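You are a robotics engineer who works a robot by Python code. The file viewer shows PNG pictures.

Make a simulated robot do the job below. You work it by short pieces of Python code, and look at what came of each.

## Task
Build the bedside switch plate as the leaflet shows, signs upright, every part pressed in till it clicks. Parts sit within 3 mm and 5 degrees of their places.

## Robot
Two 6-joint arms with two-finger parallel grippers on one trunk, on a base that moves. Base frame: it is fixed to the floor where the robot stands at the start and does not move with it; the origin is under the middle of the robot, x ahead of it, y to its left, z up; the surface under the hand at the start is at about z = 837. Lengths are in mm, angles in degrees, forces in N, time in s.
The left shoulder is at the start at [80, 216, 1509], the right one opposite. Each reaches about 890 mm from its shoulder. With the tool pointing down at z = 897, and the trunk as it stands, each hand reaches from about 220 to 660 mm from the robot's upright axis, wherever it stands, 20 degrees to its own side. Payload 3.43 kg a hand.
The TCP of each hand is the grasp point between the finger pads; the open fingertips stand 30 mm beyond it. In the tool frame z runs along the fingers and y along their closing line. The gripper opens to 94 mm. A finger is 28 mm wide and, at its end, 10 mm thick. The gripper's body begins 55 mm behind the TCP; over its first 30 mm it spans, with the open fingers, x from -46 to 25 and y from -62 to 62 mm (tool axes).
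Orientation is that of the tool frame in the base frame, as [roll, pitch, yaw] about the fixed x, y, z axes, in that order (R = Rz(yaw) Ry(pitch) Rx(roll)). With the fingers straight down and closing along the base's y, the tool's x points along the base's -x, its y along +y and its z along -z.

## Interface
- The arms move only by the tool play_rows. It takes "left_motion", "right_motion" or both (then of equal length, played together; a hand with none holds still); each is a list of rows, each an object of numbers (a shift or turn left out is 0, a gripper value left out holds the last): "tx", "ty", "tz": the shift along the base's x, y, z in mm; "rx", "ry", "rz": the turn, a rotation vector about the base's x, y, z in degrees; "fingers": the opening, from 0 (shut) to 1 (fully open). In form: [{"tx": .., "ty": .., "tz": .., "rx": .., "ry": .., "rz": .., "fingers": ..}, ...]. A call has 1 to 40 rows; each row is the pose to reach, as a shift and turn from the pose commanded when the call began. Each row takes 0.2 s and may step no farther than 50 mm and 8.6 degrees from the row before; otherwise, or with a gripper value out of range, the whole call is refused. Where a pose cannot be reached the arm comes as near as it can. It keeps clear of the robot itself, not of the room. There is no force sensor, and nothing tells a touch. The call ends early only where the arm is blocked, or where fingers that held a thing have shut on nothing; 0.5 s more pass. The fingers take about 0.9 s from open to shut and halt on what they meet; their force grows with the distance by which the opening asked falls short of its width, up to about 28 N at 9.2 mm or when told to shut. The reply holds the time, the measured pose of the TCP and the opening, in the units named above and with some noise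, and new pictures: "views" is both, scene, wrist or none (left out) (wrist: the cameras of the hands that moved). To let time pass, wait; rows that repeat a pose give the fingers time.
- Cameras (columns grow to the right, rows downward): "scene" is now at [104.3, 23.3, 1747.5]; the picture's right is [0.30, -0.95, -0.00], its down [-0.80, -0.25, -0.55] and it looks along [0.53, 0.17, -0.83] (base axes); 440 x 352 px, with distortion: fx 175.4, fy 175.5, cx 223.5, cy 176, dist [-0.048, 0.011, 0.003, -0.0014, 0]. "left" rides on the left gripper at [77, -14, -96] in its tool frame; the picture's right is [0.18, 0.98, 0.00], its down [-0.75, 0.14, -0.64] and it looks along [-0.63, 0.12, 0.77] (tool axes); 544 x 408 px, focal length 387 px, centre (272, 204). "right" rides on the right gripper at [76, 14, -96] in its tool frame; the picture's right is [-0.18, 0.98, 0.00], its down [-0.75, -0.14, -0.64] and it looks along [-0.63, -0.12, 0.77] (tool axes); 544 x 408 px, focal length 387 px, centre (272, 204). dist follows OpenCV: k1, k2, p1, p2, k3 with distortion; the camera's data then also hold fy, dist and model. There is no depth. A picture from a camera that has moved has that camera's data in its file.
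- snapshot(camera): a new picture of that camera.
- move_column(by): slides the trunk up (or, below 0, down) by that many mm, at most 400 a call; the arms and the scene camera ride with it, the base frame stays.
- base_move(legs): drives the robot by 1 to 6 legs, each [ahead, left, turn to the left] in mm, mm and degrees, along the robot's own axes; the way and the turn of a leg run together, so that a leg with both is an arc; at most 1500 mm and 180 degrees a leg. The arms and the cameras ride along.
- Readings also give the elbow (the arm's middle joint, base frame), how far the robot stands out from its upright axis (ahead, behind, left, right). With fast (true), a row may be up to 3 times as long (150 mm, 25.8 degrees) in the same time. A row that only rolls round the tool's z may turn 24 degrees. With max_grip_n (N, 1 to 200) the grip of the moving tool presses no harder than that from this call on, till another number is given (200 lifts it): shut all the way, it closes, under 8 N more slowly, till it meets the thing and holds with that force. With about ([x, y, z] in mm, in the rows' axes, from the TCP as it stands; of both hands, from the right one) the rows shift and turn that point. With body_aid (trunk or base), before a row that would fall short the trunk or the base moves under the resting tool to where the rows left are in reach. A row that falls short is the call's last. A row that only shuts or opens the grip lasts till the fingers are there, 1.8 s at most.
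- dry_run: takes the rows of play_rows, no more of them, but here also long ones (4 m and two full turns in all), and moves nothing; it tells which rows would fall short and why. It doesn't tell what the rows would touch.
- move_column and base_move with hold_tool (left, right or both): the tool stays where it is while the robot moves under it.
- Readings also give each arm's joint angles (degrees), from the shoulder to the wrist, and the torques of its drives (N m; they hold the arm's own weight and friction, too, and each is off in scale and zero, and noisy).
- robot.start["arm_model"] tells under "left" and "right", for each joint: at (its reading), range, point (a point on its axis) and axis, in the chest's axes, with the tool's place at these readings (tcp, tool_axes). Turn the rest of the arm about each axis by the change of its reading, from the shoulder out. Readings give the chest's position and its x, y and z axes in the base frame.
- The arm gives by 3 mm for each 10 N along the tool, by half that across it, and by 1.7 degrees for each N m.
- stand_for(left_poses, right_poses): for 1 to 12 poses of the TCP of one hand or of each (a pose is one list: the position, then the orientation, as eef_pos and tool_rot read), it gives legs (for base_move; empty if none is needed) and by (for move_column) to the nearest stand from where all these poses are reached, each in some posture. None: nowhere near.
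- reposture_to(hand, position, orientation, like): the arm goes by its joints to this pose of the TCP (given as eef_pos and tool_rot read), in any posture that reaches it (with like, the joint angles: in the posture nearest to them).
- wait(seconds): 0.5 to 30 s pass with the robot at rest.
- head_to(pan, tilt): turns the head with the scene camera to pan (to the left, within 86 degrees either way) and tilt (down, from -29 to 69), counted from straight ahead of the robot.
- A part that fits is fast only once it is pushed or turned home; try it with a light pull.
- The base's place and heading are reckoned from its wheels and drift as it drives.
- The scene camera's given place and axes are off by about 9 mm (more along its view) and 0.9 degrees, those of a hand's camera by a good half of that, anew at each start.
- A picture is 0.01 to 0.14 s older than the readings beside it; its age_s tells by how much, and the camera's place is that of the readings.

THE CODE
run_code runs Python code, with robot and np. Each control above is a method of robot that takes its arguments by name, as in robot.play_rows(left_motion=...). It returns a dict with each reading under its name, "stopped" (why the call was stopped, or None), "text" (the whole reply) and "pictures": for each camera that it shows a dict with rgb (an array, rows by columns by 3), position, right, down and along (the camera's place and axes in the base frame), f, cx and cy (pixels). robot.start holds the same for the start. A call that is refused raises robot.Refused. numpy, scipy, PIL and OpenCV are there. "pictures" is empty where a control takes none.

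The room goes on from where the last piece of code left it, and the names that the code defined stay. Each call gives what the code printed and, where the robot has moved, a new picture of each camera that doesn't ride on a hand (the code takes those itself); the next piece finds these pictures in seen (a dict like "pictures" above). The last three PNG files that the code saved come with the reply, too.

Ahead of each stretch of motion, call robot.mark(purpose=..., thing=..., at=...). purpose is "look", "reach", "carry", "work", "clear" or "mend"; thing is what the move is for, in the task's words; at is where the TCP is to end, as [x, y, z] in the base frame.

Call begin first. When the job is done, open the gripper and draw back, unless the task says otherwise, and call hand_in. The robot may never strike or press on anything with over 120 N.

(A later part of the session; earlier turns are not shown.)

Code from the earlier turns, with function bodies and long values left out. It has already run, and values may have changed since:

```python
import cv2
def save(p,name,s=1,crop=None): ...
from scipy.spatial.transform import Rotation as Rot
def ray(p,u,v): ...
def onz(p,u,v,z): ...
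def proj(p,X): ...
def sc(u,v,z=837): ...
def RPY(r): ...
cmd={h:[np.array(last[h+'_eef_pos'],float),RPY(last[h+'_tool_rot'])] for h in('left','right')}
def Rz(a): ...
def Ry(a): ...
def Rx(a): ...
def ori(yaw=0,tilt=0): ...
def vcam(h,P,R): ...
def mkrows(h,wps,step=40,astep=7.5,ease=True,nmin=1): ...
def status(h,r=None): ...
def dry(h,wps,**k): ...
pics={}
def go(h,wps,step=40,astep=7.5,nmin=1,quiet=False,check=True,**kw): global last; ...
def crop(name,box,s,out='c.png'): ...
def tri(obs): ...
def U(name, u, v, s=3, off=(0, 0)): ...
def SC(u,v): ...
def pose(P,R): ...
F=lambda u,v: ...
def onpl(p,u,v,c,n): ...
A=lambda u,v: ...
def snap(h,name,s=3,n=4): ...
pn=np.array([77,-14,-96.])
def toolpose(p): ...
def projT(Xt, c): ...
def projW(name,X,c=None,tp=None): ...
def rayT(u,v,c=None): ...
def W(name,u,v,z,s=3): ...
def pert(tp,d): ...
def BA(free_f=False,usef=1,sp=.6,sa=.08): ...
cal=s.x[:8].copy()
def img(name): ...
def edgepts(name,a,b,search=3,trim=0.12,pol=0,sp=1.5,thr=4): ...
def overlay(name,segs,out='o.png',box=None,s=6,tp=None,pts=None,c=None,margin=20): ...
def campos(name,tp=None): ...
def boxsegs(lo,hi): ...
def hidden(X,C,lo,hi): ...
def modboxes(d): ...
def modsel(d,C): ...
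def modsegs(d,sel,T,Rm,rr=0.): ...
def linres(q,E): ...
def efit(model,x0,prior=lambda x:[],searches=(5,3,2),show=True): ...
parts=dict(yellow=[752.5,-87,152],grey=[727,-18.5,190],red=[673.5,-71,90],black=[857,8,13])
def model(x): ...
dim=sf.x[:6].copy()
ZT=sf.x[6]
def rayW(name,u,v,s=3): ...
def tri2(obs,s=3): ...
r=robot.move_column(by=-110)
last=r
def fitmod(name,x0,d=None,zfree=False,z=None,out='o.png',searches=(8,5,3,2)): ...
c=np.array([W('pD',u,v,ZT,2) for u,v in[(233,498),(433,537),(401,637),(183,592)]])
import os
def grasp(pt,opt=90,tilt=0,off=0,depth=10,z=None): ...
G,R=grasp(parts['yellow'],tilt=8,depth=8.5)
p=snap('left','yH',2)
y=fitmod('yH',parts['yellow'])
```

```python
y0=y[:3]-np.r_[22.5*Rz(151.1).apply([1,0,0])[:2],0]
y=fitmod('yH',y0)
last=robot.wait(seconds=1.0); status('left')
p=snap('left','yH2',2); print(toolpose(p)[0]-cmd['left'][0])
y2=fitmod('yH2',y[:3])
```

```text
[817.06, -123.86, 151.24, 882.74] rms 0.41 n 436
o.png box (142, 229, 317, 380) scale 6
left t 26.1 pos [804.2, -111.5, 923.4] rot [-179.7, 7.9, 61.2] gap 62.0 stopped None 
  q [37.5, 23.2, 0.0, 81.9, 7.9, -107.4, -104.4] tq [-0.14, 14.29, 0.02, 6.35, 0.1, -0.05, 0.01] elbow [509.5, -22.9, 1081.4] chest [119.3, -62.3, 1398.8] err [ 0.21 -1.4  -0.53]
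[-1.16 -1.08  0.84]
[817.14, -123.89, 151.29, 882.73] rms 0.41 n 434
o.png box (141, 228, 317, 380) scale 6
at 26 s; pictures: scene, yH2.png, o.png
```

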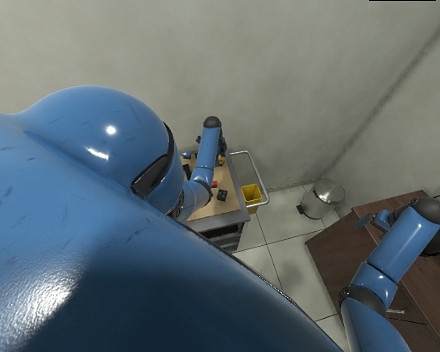

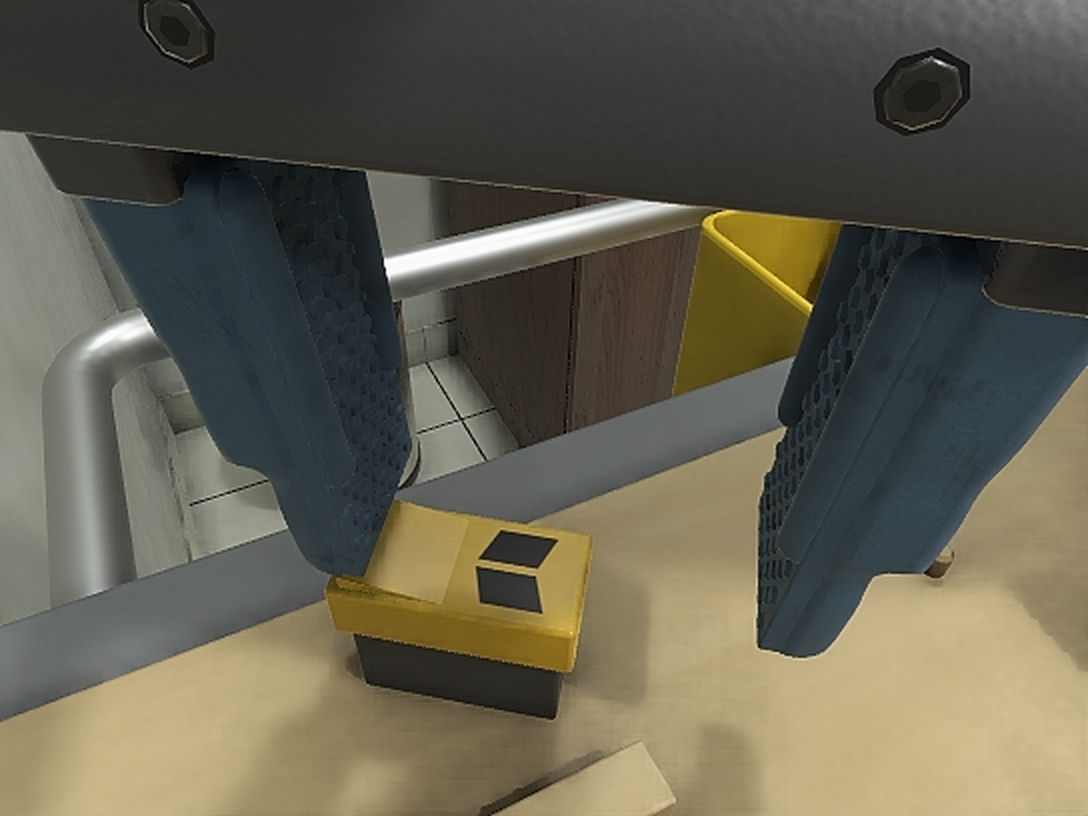

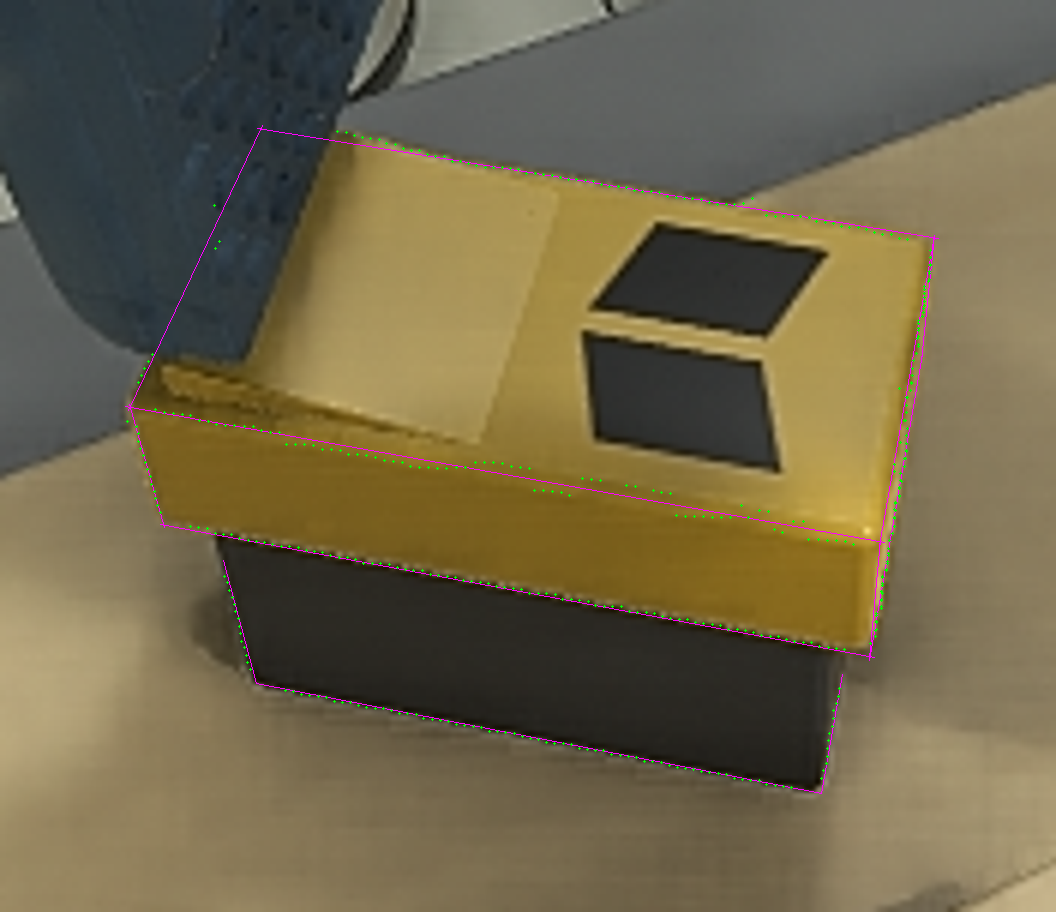

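```python
parts['yellow']=y2[:3]
G,R=grasp(parts['yellow'],tilt=8,depth=8.5)
robot.mark(purpose='reach',thing='yellow switch module',at=list(G))
e=np.array([-.7,-1.1,.3])
go('left',[(G-e+[0,0,17],R),(G-e,R)],step=12)
p=snap('left','yG',2); print(toolpose(p)[0]-cmd['left'][0])
y=fitmod('yG',parts['yellow'],zfree=True)
P,Rt=toolpose(p); print('in tool',Rt.T@(np.r_[y[:2],y[3]]-P), R.inv().apply(np.r_[parts['yellow'][:2],ZT]-G))
```

```text
left t 27.3 pos [820.3, -119.8, 902.3] rot [-179.7, 7.9, 61.2] gap 62.0 stopped None 
  q [36.9, 26.0, 0.0, 73.7, 7.7, -102.0, -104.6] tq [0.08, 14.75, -0.03, 6.69, 0.11, -0.05, 0.0] elbow [521.7, -26.3, 1086.9] chest [119.3, -62.3, 1398.8] err [ 0.45 -0.67 -1.33]
[ 0.16 -1.07 -0.65]
[817.79, -123.96, 151.57, 882.73] rms 0.35 n 432
o.png box (187, 196, 377, 361) scale 6
in tool [-1.5  -0.08 20.65] [-1.18  0.   21.58]
at 27 s; pictures: scene, yG.png, o.png
```

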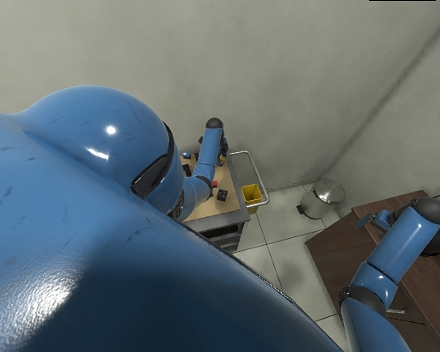

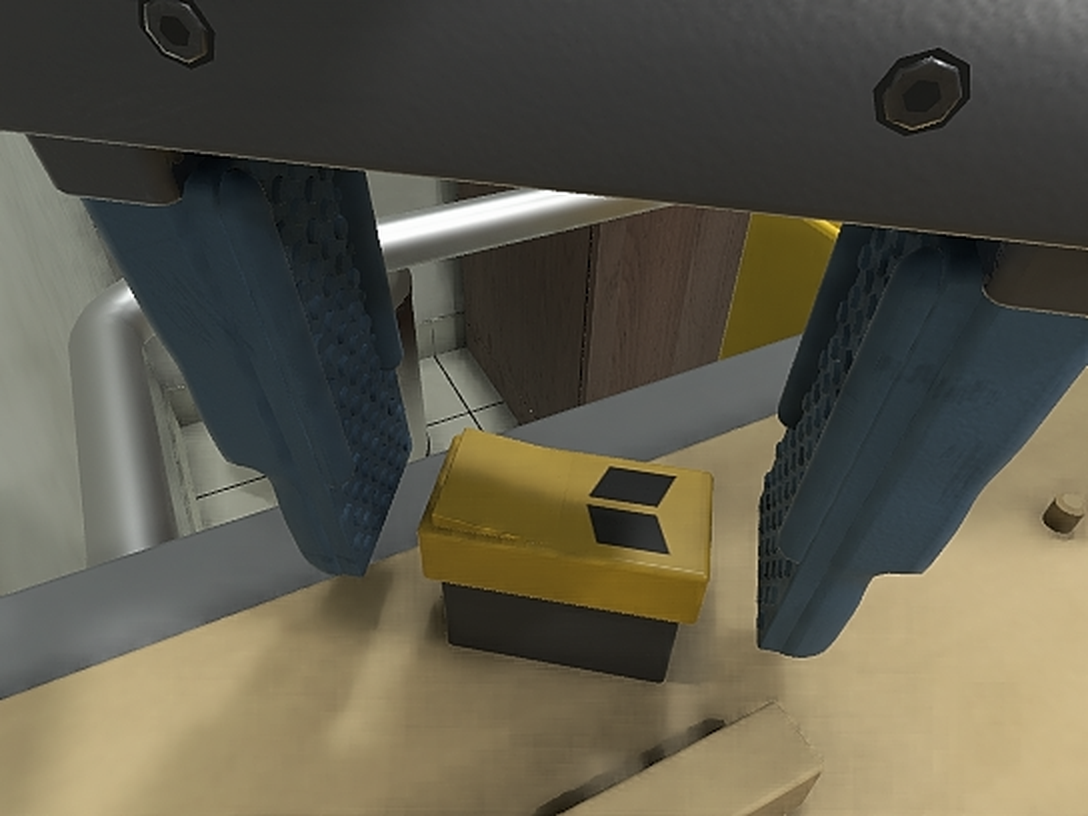

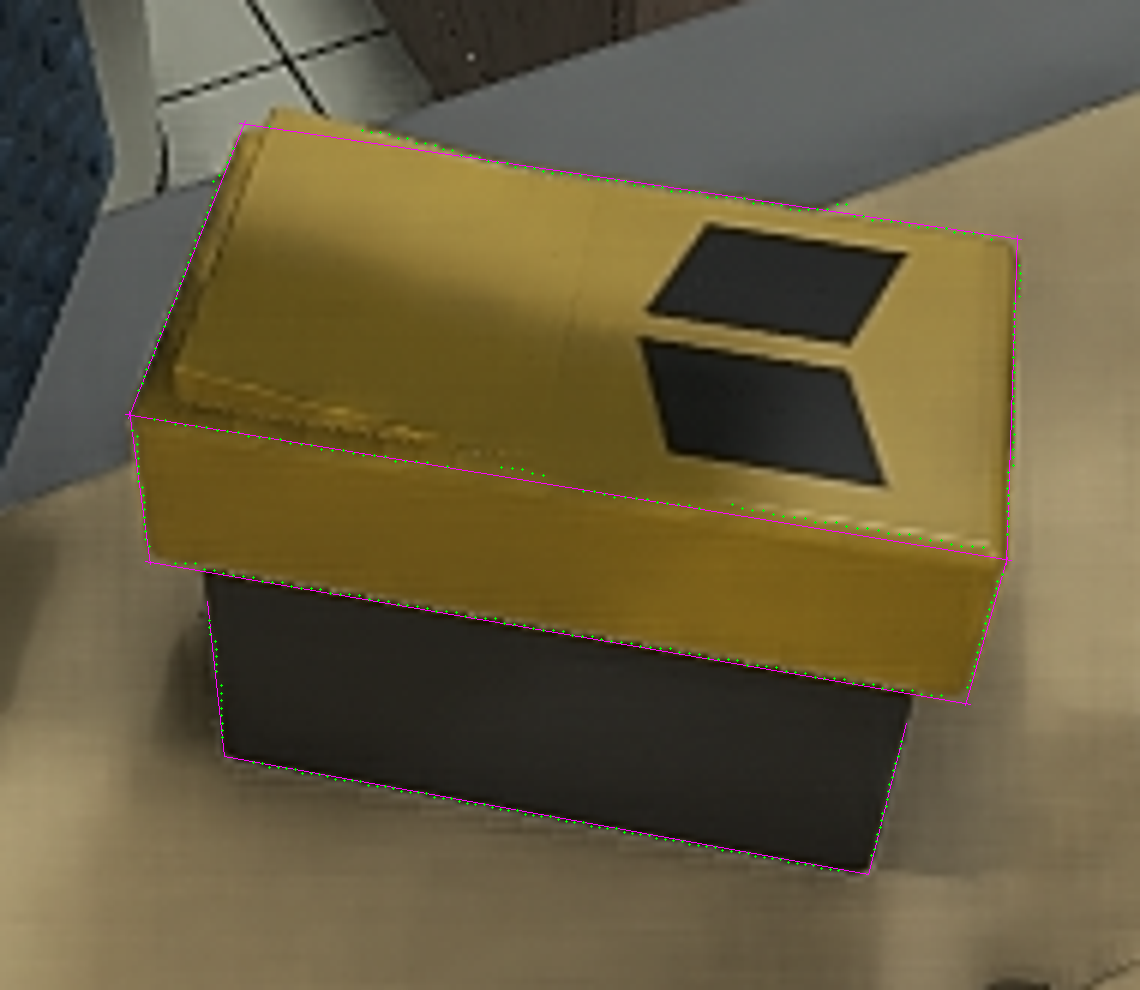

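```python
def grip(f,**kw):
    global last
    last=robot.play_rows(left_motion=[dict(fingers=float(f))],**kw); status('left')
grip(0)
robot.mark(purpose='carry',thing='yellow switch module',at=[738,480,905])
P0=cmd['left'][0]
go('left',[(P0+[0,0,25],R),(P0+[0,3,58],R),([825,90,968],ori(-12,8)),([765,300,968],ori(95,8))],step=35,astep=8.2)
p=snap('left','jA',3)
```

```text
left t 28.8 pos [818.8, -119.9, 902.6] rot [-179.7, 7.9, 61.2] gap 43.8 stopped None 
  q [36.9, 25.9, 0.0, 73.9, 7.7, -102.1, -104.5] tq [-0.16, 14.3, -0.02, 6.03, 0.12, 0.0, 0.0] elbow [519.3, -26.6, 1091.1] chest [119.1, -62.3, 1398.8] err [-1.05 -0.77 -1.03]
Traceback (most recent call last):
  File "code25", line 8, in <module>
    go('left',[(P0+[0,0,25],R),(P0+[0,3,58],R),([825,90,968],ori(-12,8)),([765,300,968],ori(95,8))],step=35,astep=8.2)
    ~~^^^^^^^^^^^^^^^^^^^^^^^^^^^^^^^^^^^^^^^^^^^^^^^^^^^^^^^^^^^^^^^^^^^^^^^^^^^^^^^^^^^^^^^^^^^^^^^^^^^^^^^^^^^^^^^^
  File "code6", line 7, in go
    if 'every row is in reach' not in d['text']: raise RuntimeError(d['text'])
                                                 ^^^^^^^^^^^^^^^^^^^^^^^^^^^^^
RuntimeError: left hand would fall short: row 26, 27, 28, 29, 30 (row 26: joint 5 at its end (1 is at the shoulder); short by 9.0 mm and 189.0 degrees; another posture of the arm reaches the last pose; with body_aid the robot looks for a place from which the rows are in reach)
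at 29 s; pictures: scene
```

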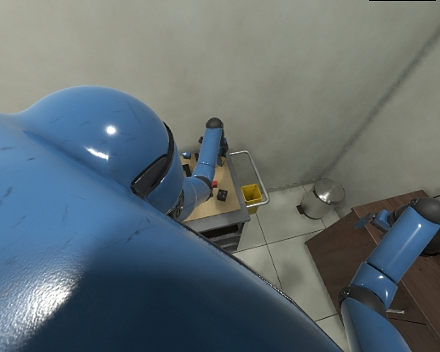

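```python
_mk=mkrows
def mkrows(h,wps,step=40,astep=7.5,nmin=1):
    rows=_mk(h,wps,step,astep,nmin=nmin); prev=np.zeros(3)
    for r in rows:
        v=np.array([r['rx'],r['ry'],r['rz']]); n=np.linalg.norm(v)
        if n>1:
            v2=v-360*v/n
            if np.linalg.norm(v2-prev)<np.linalg.norm(v-prev): v=v2
        r['rx'],r['ry'],r['rz']=map(float,v); prev=v
    return rows
CORNER=np.array([583,379,1105.])
def arm(P,R,zs=None):
    ch=np.array(last['chest position']);S_=ch+np.array(last['chest axes']).T@[79.7,215.6,0.2]
    if zs: S_[2]=zs
    z=R.apply([0,0,1]);Wr=np.array(P)-205*z;d=Wr-S_;h=np.hypot(*d[:2]);D=np.linalg.norm(d);hd=np.r_[d[:2]/h,0]
    el=np.arctan2(d[2],h)-np.arccos(np.clip((364.3**2+D*D-319.7**2)/(2*364.3*D),-1,1))
    E=S_+364.3*(np.cos(el)*hd+[0,0,np.sin(el)]); f=Wr-E; a=np.arctan2(f[2],f@hd)+np.radians(6.6); t=np.cos(a)*hd+[0,0,np.sin(a)]
    s=np.clip((Wr-CORNER)@t,0,300)
    return dict(D=round(D),wrist=round(np.degrees(np.arccos(t@z)),1),dirn=round(np.degrees(np.arctan2(d[1],d[0])),1),clear=round(np.linalg.norm(Wr-s*t-CORNER)))
print(arm(*cmd['left']))
wps=[(P0+[0,0,25],R),(P0+[0,3,58],R),([825,90,968],ori(-12,8)),([765,300,968],ori(95,8))]
for w in wps+[([738,480,905],ori(95,8)),([738,480,935],ori(95,8))]: print(arm(*w))
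go('left',wps,step=35,astep=8.2)
p=snap('left','jA',3)
```

```text
{'D': 589, 'wrist': np.float64(101.9), 'dirn': np.float64(-12.5), 'clear': 414}
{'D': 577, 'wrist': np.float64(106.1), 'dirn': np.float64(-12.5), 'clear': 414}
{'D': 561, 'wrist': np.float64(111.5), 'dirn': np.float64(-12.2), 'clear': 413}
{'D': 521, 'wrist': np.float64(106.8), 'dirn': np.float64(9.7), 'clear': 315}
{'D': 551, 'wrist': np.float64(107.7), 'dirn': np.float64(30.5), 'clear': 188}
{'D': 662, 'wrist': np.float64(80.8), 'dirn': np.float64(47.0), 'clear': 67}
{'D': 649, 'wrist': np.float64(87.1), 'dirn': np.float64(47.0), 'clear': 71}
left t 35.3 pos [763.4, 299.1, 966.8] rot [-179.8, 8.0, -85.1] gap 43.8 stopped None 
  q [80.2, 25.7, 0.0, 86.0, -7.5, -107.8, 61.7] tq [0.25, 14.57, -0.07, 6.65, -0.25, 0.07, -0.01] elbow [500.0, 111.7, 1087.7] chest [119.2, -61.9, 1398.8] err [-1.6 -0.9 -1.2]
at 35 s; pictures: scene, jA.png
```

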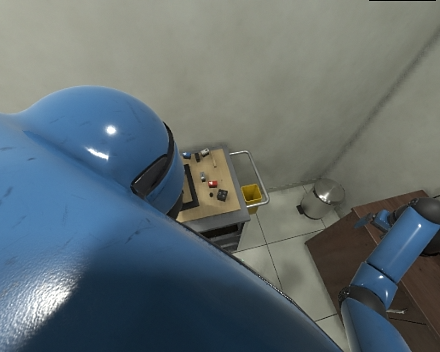

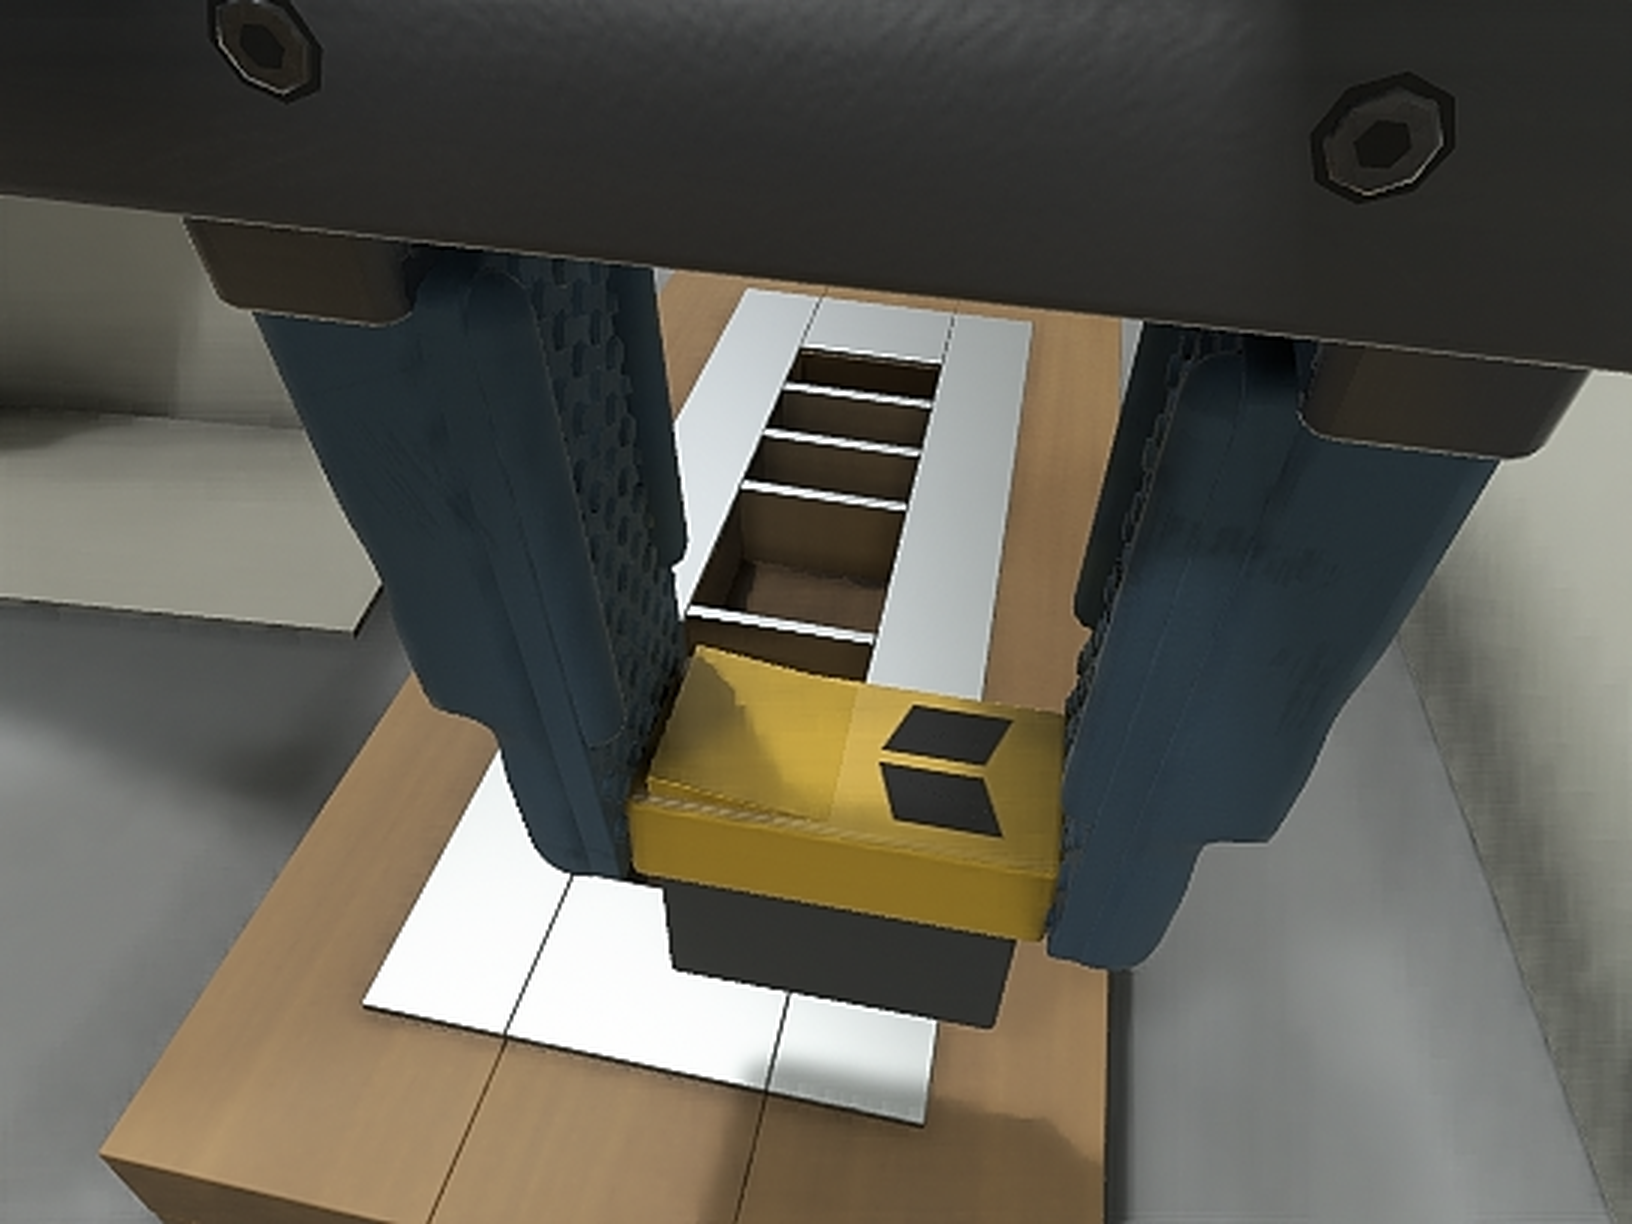

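```python
for z in (862,866,870):
    print(z,[W('jA',u,v,z)[:2].round(1).tolist() for u,v in[(362,1002),(924,1124),(1032,322),(746,288)]])
    print('   L',[W('jA',u,v,z)[:2].round(1).tolist() for u,v in[(800,347),(783,385),(764,431),(741,484),(687,610)]])
    print('   R',[W('jA',u,v,z)[:2].round(1).tolist() for u,v in[(941,363),(932,404),(920,452),(906,507),(876,640)]])
    print('   wood',W('jA',101,1156,z-1.5))
def fitheld(name,T0,R0_,d=None,out='h.png',searches=(6,4,2,2),skip=()):
    """module pose in the tool frame"""
    d=dim if d is None else d
    tp=(np.zeros(3),np.eye(3)); sel=modsel(d,R0_.T@(pn+cal[:3]-T0))
    # only edges that do not touch the fingers
    B=[boxsegs(*b) for b in modboxes(d)]
    sel=[s_ for s_ in sel if s_[0]==1 or all(ax!=0 for ax,sd in B[0][s_[1]][2])]
    sel=[s_ for i,s_ in enumerate(sel) if i not in skip]
    def pose(x): return T0+x[:3],Rot.from_rotvec(np.radians(x[3:6])).as_matrix()@R0_
    model=lambda x:[(name,tp,cal,modsegs(d,sel,*pose(x),.25))]
    s=efit(model,np.zeros(6),lambda x:x/[3,3,1,.5,1,.5],searches=searches)
    overlay(name,model(s.x)[0][3],out,tp=tp,pts=s.E[0]); T,Rm=pose(s.x); print('held',T,Rot.from_matrix(Rm).as_euler('xyz',degrees=True)); return T,Rm
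P,Rt=toolpose(pics['yG'])
held=fitheld('jA',Rt.T@(np.r_[y[:2],y[3]]-P),Rt.T@Rz(y[2]).as_matrix())
```

```text
862 [[684.3, 300.0], [778.7, 306.4], [759.2, 570.5], [664.7, 563.6]]
   L [[692.7, 531.7], [694.2, 508.8], [696.3, 483.8], [698.1, 458.2], [701.8, 407.7]]
   R [[736.2, 535.8], [738.2, 512.1], [740.0, 487.1], [741.7, 461.5], [745.9, 410.8]]
   wood [659.87 267.23 860.5 ]
866 [[686.5, 298.3], [778.7, 304.6], [759.7, 562.8], [667.2, 556.0]]
   L [[694.7, 524.8], [696.1, 502.4], [698.1, 478.0], [699.9, 452.9], [703.6, 403.6]]
   R [[737.2, 528.9], [739.2, 505.7], [740.9, 481.2], [742.5, 456.2], [746.7, 406.6]]
   wood [662.51 266.26 864.5 ]
870 [[688.6, 296.6], [778.8, 302.7], [760.2, 555.1], [669.8, 548.5]]
   L [[696.6, 518.0], [698.0, 496.1], [700.0, 472.3], [701.7, 447.7], [705.3, 399.5]]
   R [[738.2, 521.9], [740.1, 499.3], [741.8, 475.4], [743.4, 450.9], [747.4, 402.5]]
   wood [665.16 265.29 868.5 ]
[0.07, -0.11, 0.9, -0.37, 0.39, 0.16] rms 0.31 n 316
h.png box (188, 198, 377, 363) scale 6
held [-1.43 -0.19 21.56] [171.62  -0.59 -90.  ]
at 35 s; pictures: h.png
```

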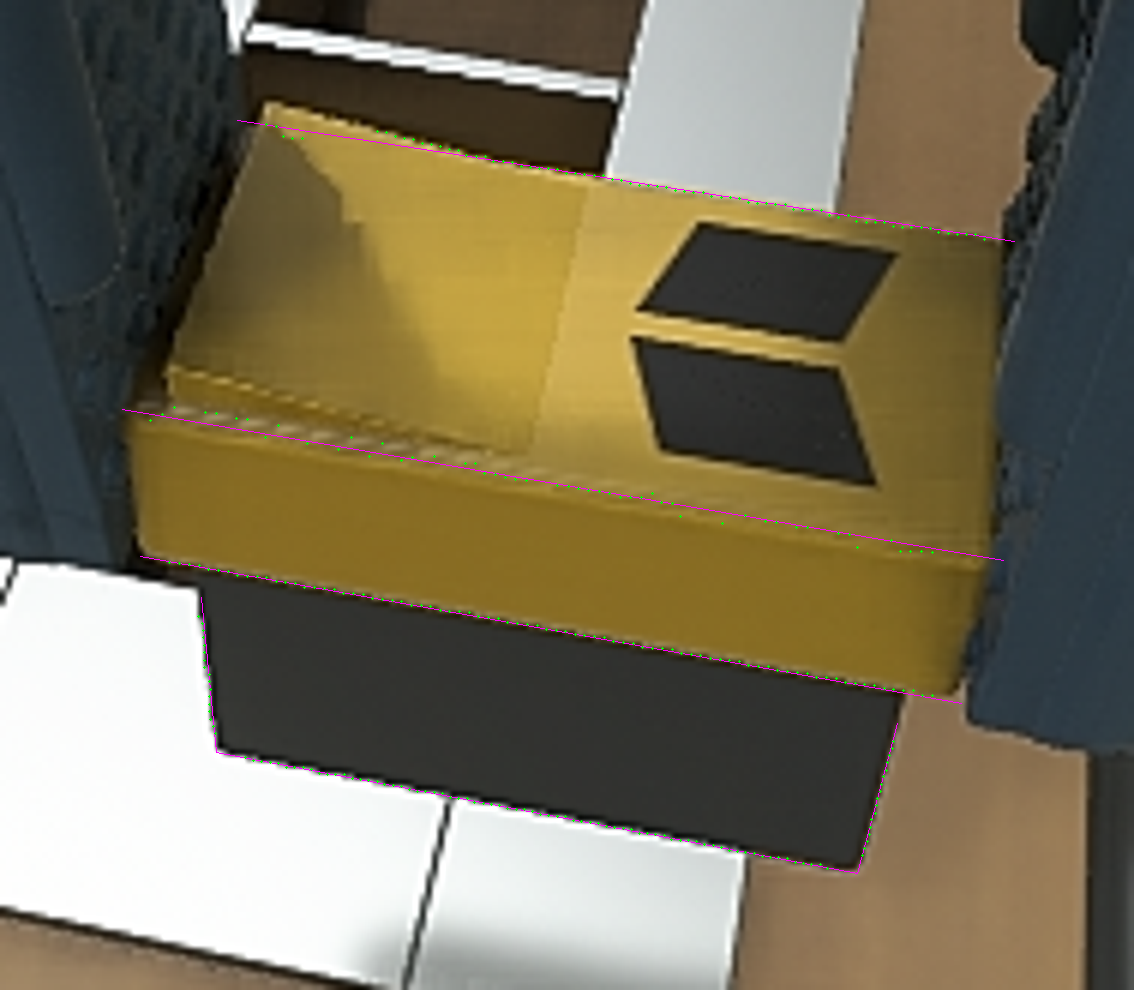

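```python
for w in [([722,492,912],ori(94,8)),([722,492,942],ori(94,8)),([726,440,962],ori(94,8))]: print(arm(*w))
robot.mark(purpose='carry',thing='yellow switch module',at=[722,492,912])
go('left',[([726,440,962],ori(94,8))],step=30)
p=snap('left','jB',3)
```

```text
{'D': 657, 'wrist': np.float64(82.7), 'dirn': np.float64(48.9), 'clear': 53}
{'D': 644, 'wrist': np.float64(88.7), 'dirn': np.float64(48.9), 'clear': 58}
{'D': 604, 'wrist': np.float64(98.5), 'dirn': np.float64(45.1), 'clear': 85}
left t 36.8 pos [725.9, 438.2, 964.4] rot [-179.8, 8.1, -86.1] gap 43.8 stopped None 
  q [94.7, 34.9, 0.0, 69.7, -6.0, -99.1, 47.5] tq [-0.42, 17.23, -0.04, 6.86, -0.22, 0.12, 0.05] elbow [505.3, 186.1, 1123.8] chest [119.9, -60.7, 1399.2] err [-0.1 -1.8  2.4]
at 37 s; pictures: scene, jB.png
```

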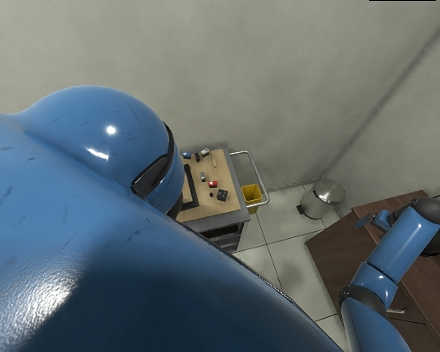

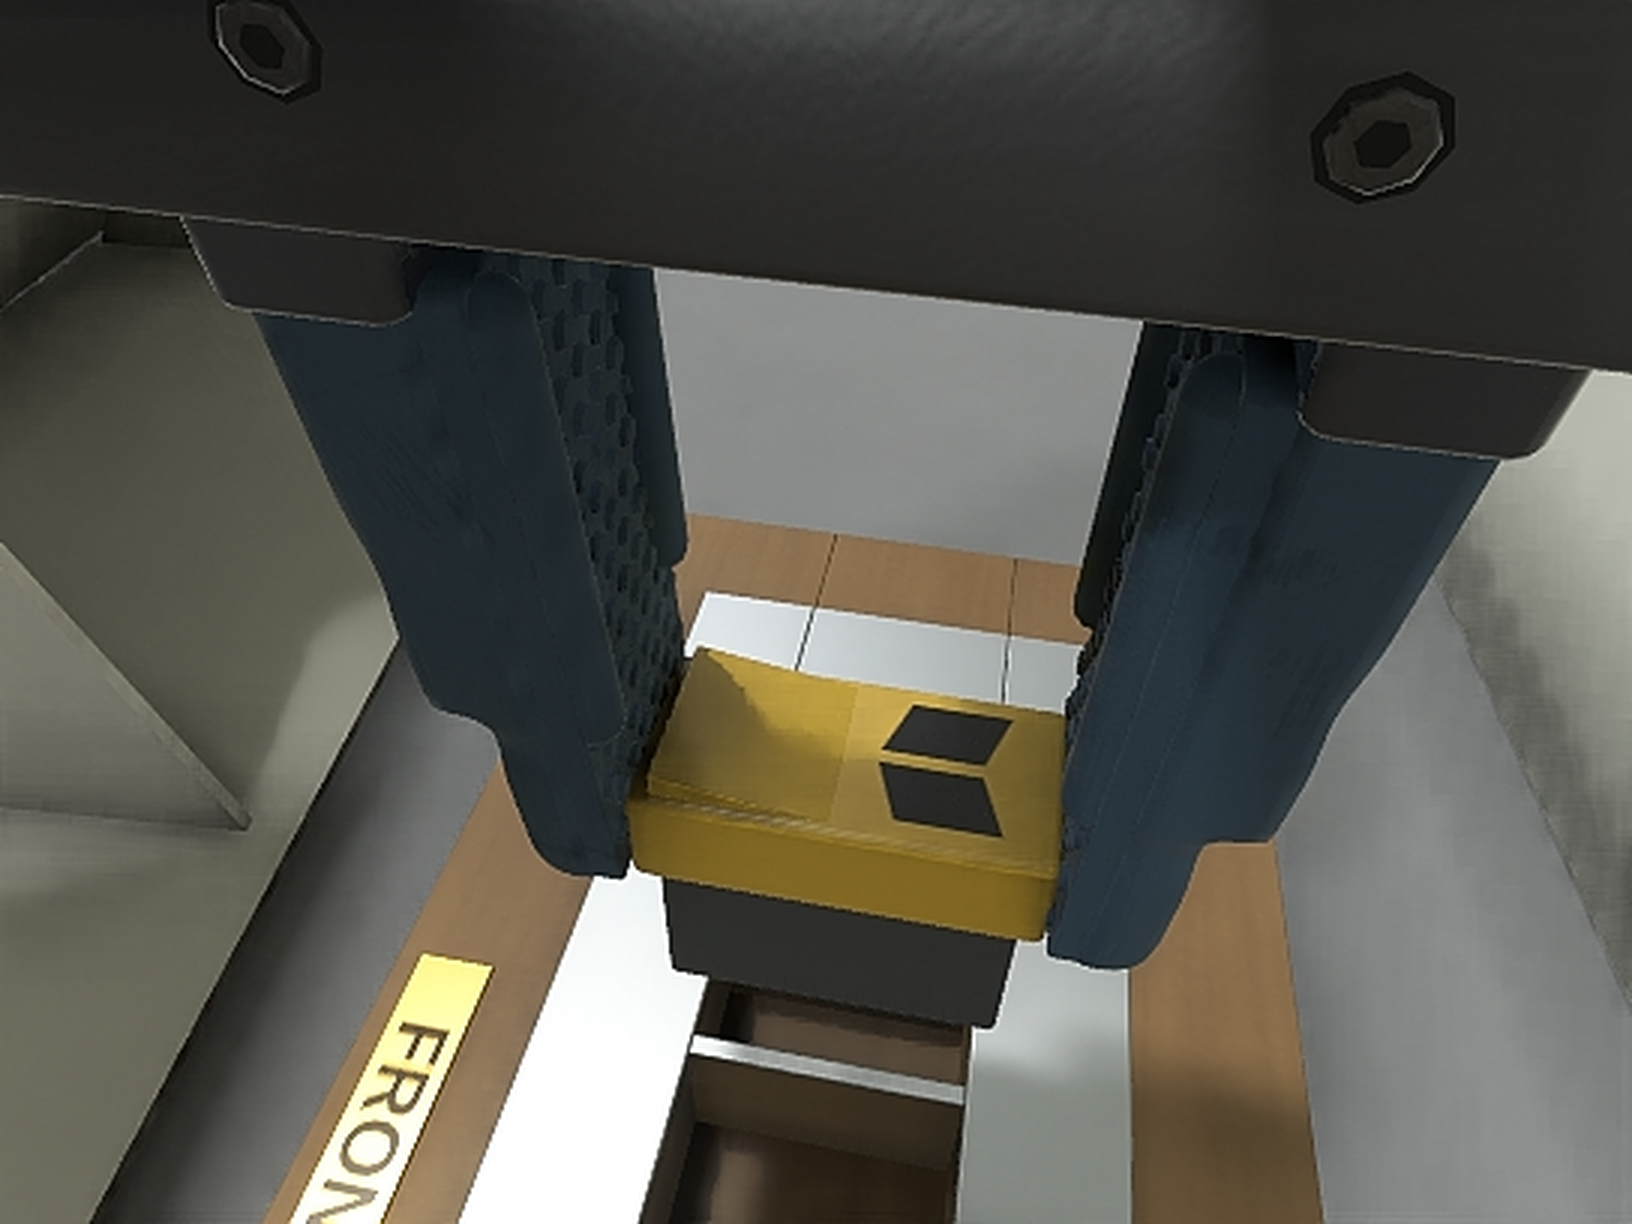

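```python
print(tri2([('jA',746,288),('jB',705,592)]),tri2([('jA',741,484),('jB',692,1042)]),tri2([('jA',906,507),('jB',965,1094)]))
print('leaflet base corner',W('jA',356,632,839),W('leafA',726,517,839),W('l0',(544-697/2)*3,(408-597/2)*3,839))
# masks (upright pixels at 3x)
def polymask(polys,grow=3):
    m=np.zeros((408,544),np.uint8)
    for P_ in polys: cv2.fillPoly(m,[np.round(np.array(P_)/3).astype(np.int32)],1)
    return cv2.dilate(m,np.ones((2*grow+1,2*grow+1),np.uint8))>0
BODY=[(0,0),(1632,0),(1632,374),(0,197)]
FL=[(183,215),(655,268),(688,550),(688,650),(630,800),(630,880),(560,872),(520,830),(495,735),(430,705),(380,590),(255,315),(215,300)]
FR=[(1143,320),(1590,370),(1545,450),(1500,465),(1335,720),(1272,842),(1203,845),(1170,930),(1135,968),(1047,955),(1063,715),(1075,610)]
def heldpoly(held,d=None):
    d=dim if d is None else d
    X=np.array([held[0]+held[1]@np.array([a,b,c]) for lo,hi in modboxes(d) for a in(lo[0],hi[0]) for b in(lo[1],hi[1]) for c in(lo[2],hi[2]+1.5)])
    return [cv2.convexHull((projT(X[i:i+8],cal)*3).astype(np.float32))[:,0] for i in(0,8)]
for n in('jA','jB'): pics[n]['mask']=polymask([BODY,FL,FR]+heldpoly(held))
# jig frame: origin plate centre top, x away from FRONT, y to the left. g=[PW,PL,SL,pitch,div]
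def jigsegs(j,g,divs=(-3,-2,-1,1,2,3),thick=1.5):
    PW,PL,SL,pi_,dv=g; T=np.array(j[:3]);Rm=Rz(j[3]).as_matrix(); Y=4*pi_-dv/2
    S_=[((-PW/2,-PL/2,0),(-PW/2,PL/2,0)),((PW/2,-PL/2,0),(PW/2,PL/2,0)),((-PW/2,PL/2,0),(PW/2,PL/2,0)),((-PW/2,-PL/2,0),(PW/2,-PL/2,0)),((-SL/2,-Y,0),(-SL/2,Y,0)),((SL/2,-Y,0),(SL/2,Y,0))]
    out=[(T+Rm@a,T+Rm@b,0) for a,b in S_]
    for k in divs: out.append((T+Rm@[-SL/2,k*pi_+dv/2,0],T+Rm@[SL/2,k*pi_+dv/2,0],1))
    for k in list(divs)+[4]: out.append((T+Rm@[-SL/2,k*pi_-dv/2,-thick],T+Rm@[SL/2,k*pi_-dv/2,-thick],-1))
    return out
z=877
C4=np.array([W('jA',u,v,z) for u,v in[(362,1002),(924,1124),(1032,322),(746,288)]]); print(C4.mean(0),np.linalg.norm(np.roll(C4,-1,0)-C4,axis=1))
```

```text
(array([673.57, 537.25, 875.94]), [[-0.0, -0.0], [0.0, 0.0]]) (array([703.79, 442.  , 874.38]), [[0.1, 0.0], [-0.1, -0.0]]) (array([744.39, 444.88, 874.58]), [[0.0, -0.0], [-0.1, 0.0]])
leaflet base corner [615.33 398.74 839.  ] [627.94 388.36 839.  ] [629.4  389.86 839.  ]
[726.59 417.48 877.  ] [ 86.72 242.71  86.94 242.3 ]
at 37 s; pictures: none, as the robot has not moved
```

```python
CORNER=np.array([575,388,1105.])
TP={n:toolpose(pics[n]) for n in('jA','jB')}
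def model(x): return [(n,pert(TP[n],x[10+6*i:16+6*i]),cal,jigsegs(x[:4],x[4:9],thick=x[9])) for i,n in enumerate(TP)]
sj=efit(model,np.r_[726,420,875,4,87.7,245.5,41,23.3,3,1.2,np.zeros(12)],lambda x:np.r_[(x[10:].reshape(-1,6)/[.6,.6,.6,.08,.08,.08]).ravel(),(x[9]-1.2)/.5],searches=(5,3,2,2))
print(sj.sd)
M=model(sj.x)
for i,n in enumerate(TP): overlay(n,M[i][3],n+'o.png',tp=M[i][1],pts=sj.E[i],box=[(200,85,360,240),(190,290,400,408)][i],s=8)
```

```text
[725.89, 420.14, 874.18, 4.13, 87.86, 245.92, 41.41, 23.54, 2.38, 0.59, -0.12, -0.04, -0.21, -0.05, -0.01, -0.01, 0.12, 0.04, 0.21, 0.03, -0.01, 0.02] rms 0.17 n 806
[0.49 0.89 1.12 0.08 0.55 1.48 0.29 0.15 0.14 0.17 0.46 0.59 0.46 0.07 0.07 0.07 0.46 0.59 0.46 0.07 0.08 0.07]
jAo.png box (200, 85, 360, 240) scale 8
jBo.png box (190, 290, 400, 408) scale 7
at 37 s; pictures: jAo.png, jBo.png
```

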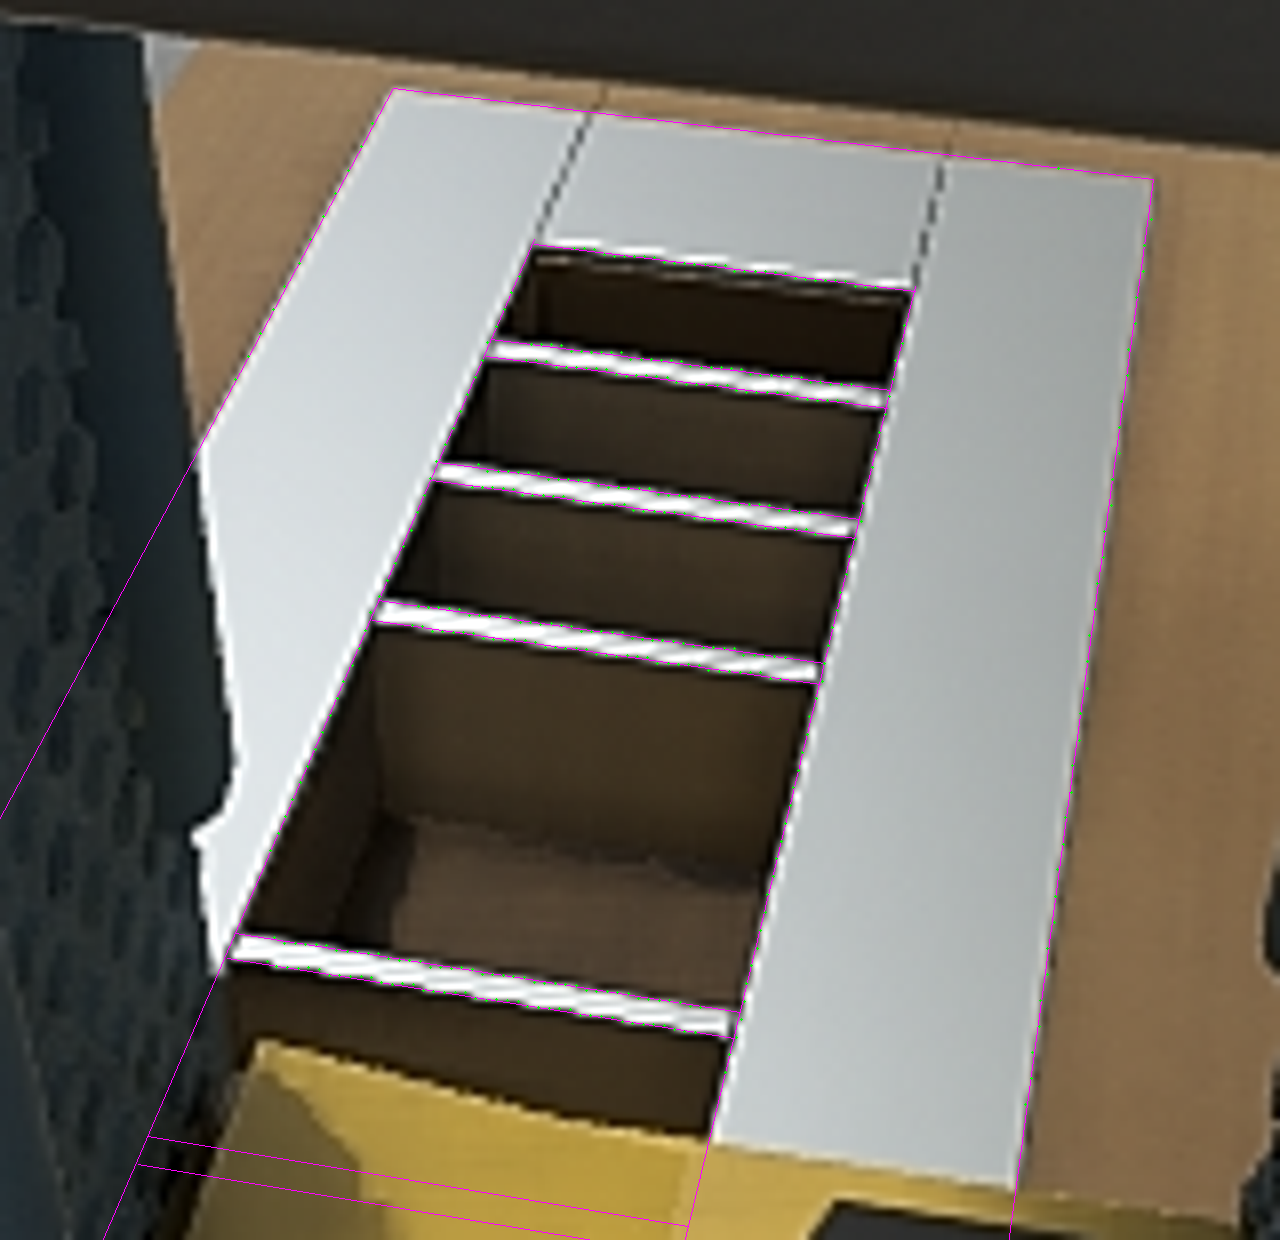

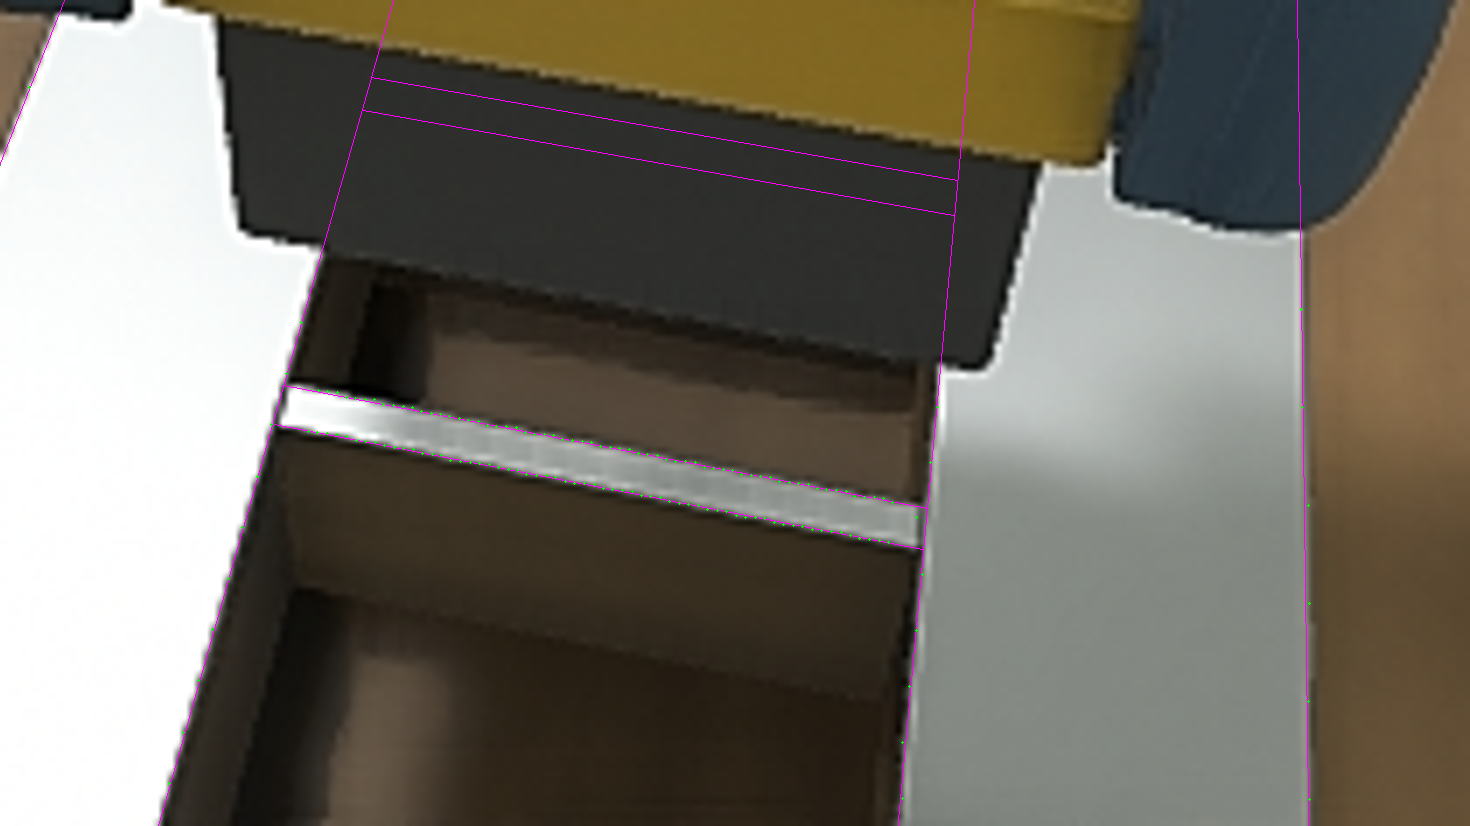

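```python
jig=sj.x[:4].copy(); JG=sj.x[4:9].copy(); TH=sj.x[9]
def slotpose(k,h,j=None):
    j=jig if j is None else j
    return np.array(j[:3])+Rz(j[3]).apply([0,k*JG[3],h]),Rz(j[3]).as_matrix()
def tcpfor(T,Rm,held):
    Rt=Rm@held[1].T; return T-Rt@held[0],Rot.from_matrix(Rt)
def fitjig(name,out='o.png',divs=(-3,-2,-1,1,2,3),zs=1.0,box=(120,170,430,408),searches=(5,3,2,2)):
    tp=toolpose(pics[name]); model=lambda x:[(name,tp,cal,jigsegs(x,JG,divs,TH))]
    s=efit(model,jig,lambda x:(x-jig)/[5,5,zs,1],searches=searches); print(' sd',s.sd)
    overlay(name,model(s.x)[0][3],out,pts=s.E[0],box=box); return s.x
def align(name,k,held,j,d=None):
    d=dim if d is None else d
    P,Rt=toolpose(pics[name]);T,Rm=slotpose(k,0,j)
    top=Rm.T@(P+Rt@held[0]-T);Rr=Rm.T@Rt@held[1];bot=top+Rr@[0,0,-d[5]]
    print('rel. slot: top',top,'bottom',bot,'angles',Rot.from_matrix(Rr).as_euler('xyz',degrees=True),'| pose-cmd',P-pics[name]['cmd'][0]); return top,bot,Rr
held=(held[0],Rot.from_euler('xyz',[171.8,0,-90],degrees=True).as_matrix())
held=fitheld('jB',*held)
Ph,Rh=tcpfor(*slotpose(3.5,dim[5]+5),held); print(Ph,Rh.as_euler('xyz',degrees=True),arm(Ph,Rh),arm(Ph-[0,0,28],Rh))
robot.mark(purpose='carry',thing='yellow switch module',at=list(Ph-[0,0,26]))
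go('left',[(Ph+[0,-8,12],Rh),(Ph,Rh)],step=20)
p=snap('left','jC',2); p['mask']=polymask([BODY,FL,FR]+heldpoly(held))
j=fitjig('jC'); align('jC',3.5,held,j)
```

```text
Traceback (most recent call last):
  File "code31", line 18, in <module>
    held=fitheld('jB',*held)
  File "code27", line 17, in fitheld
    s=efit(model,np.zeros(6),lambda x:x/[3,3,1,.5,1,.5],searches=searches)
  File "code18", line 81, in efit
    s=least_squares(res,x); x=s.x
  File "code18", line 79, in res
    r=np.concatenate(r); r=np.sign(r)*np.sqrt(np.log1p((r/.5)**2))*.5
ValueError: need at least one array to concatenate
at 37 s; pictures: none, as the robot has not moved
```

```python
_fh=fitheld
def fitheld(name,*a,**k):
    m=pics[name].pop('mask',None)
    try: return _fh(name,*a,**k)
    finally:
        if m is not None: pics[name]['mask']=m
held=fitheld('jB',*held)
Ph,Rh=tcpfor(*slotpose(3.5,dim[5]+5),held); print(Ph,Rh.as_euler('xyz',degrees=True),arm(Ph,Rh),arm(Ph-[0,0,28],Rh))
assert arm(Ph-[0,0,28],Rh)['clear']>55
robot.mark(purpose='carry',thing='yellow switch module',at=list(Ph-[0,0,26]))
go('left',[(Ph+[0,-8,12],Rh),(Ph,Rh)],step=20)
p=snap('left','jC',2); p['mask']=polymask([BODY,FL,FR]+heldpoly(held))
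j=fitjig('jC'); align('jC',3.5,held,j)
```

```text
[0.02, 0.1, 0.01, -0.34, 0.2, 0.13] rms 0.32 n 331
h.png box (188, 198, 376, 363) scale 6
held [-1.41 -0.09 21.57] [171.6   -0.34 -89.87]
[720.07 497.77 934.7 ] [-179.64    8.4   -85.73] {'D': 647, 'wrist': np.float64(86.7), 'dirn': np.float64(49.4), 'clear': 64} {'D': 659, 'wrist': np.float64(80.9), 'dirn': np.float64(49.4), 'clear': 60}
left t 38.1 pos [717.6, 497.0, 937.8] rot [-179.4, 8.4, -85.5] gap 43.8 stopped None 
  q [99.3, 42.4, 0.0, 51.3, -5.5, -87.3, 44.8] tq [-0.58, 18.67, -0.12, 6.81, -0.16, 0.04, 0.04] elbow [511.4, 224.7, 1156.4] chest [119.6, -61.9, 1399.1] err [-2.47 -0.77  3.1 ]
[725.4, 419.01, 875.13, 4.1] rms 0.3 n 158
 sd [0.3  0.34 0.68 0.19]
o.png box (120, 170, 430, 408) scale 5
rel. slot: top [-1.42  1.09 42.8 ] bottom [-1.28  1.1   8.41] angles [ 0.01 -0.23  0.29] | pose-cmd [-2.01 -0.15  4.36]
at 38 s; pictures: scene, h.png, jC.png, o.png
```

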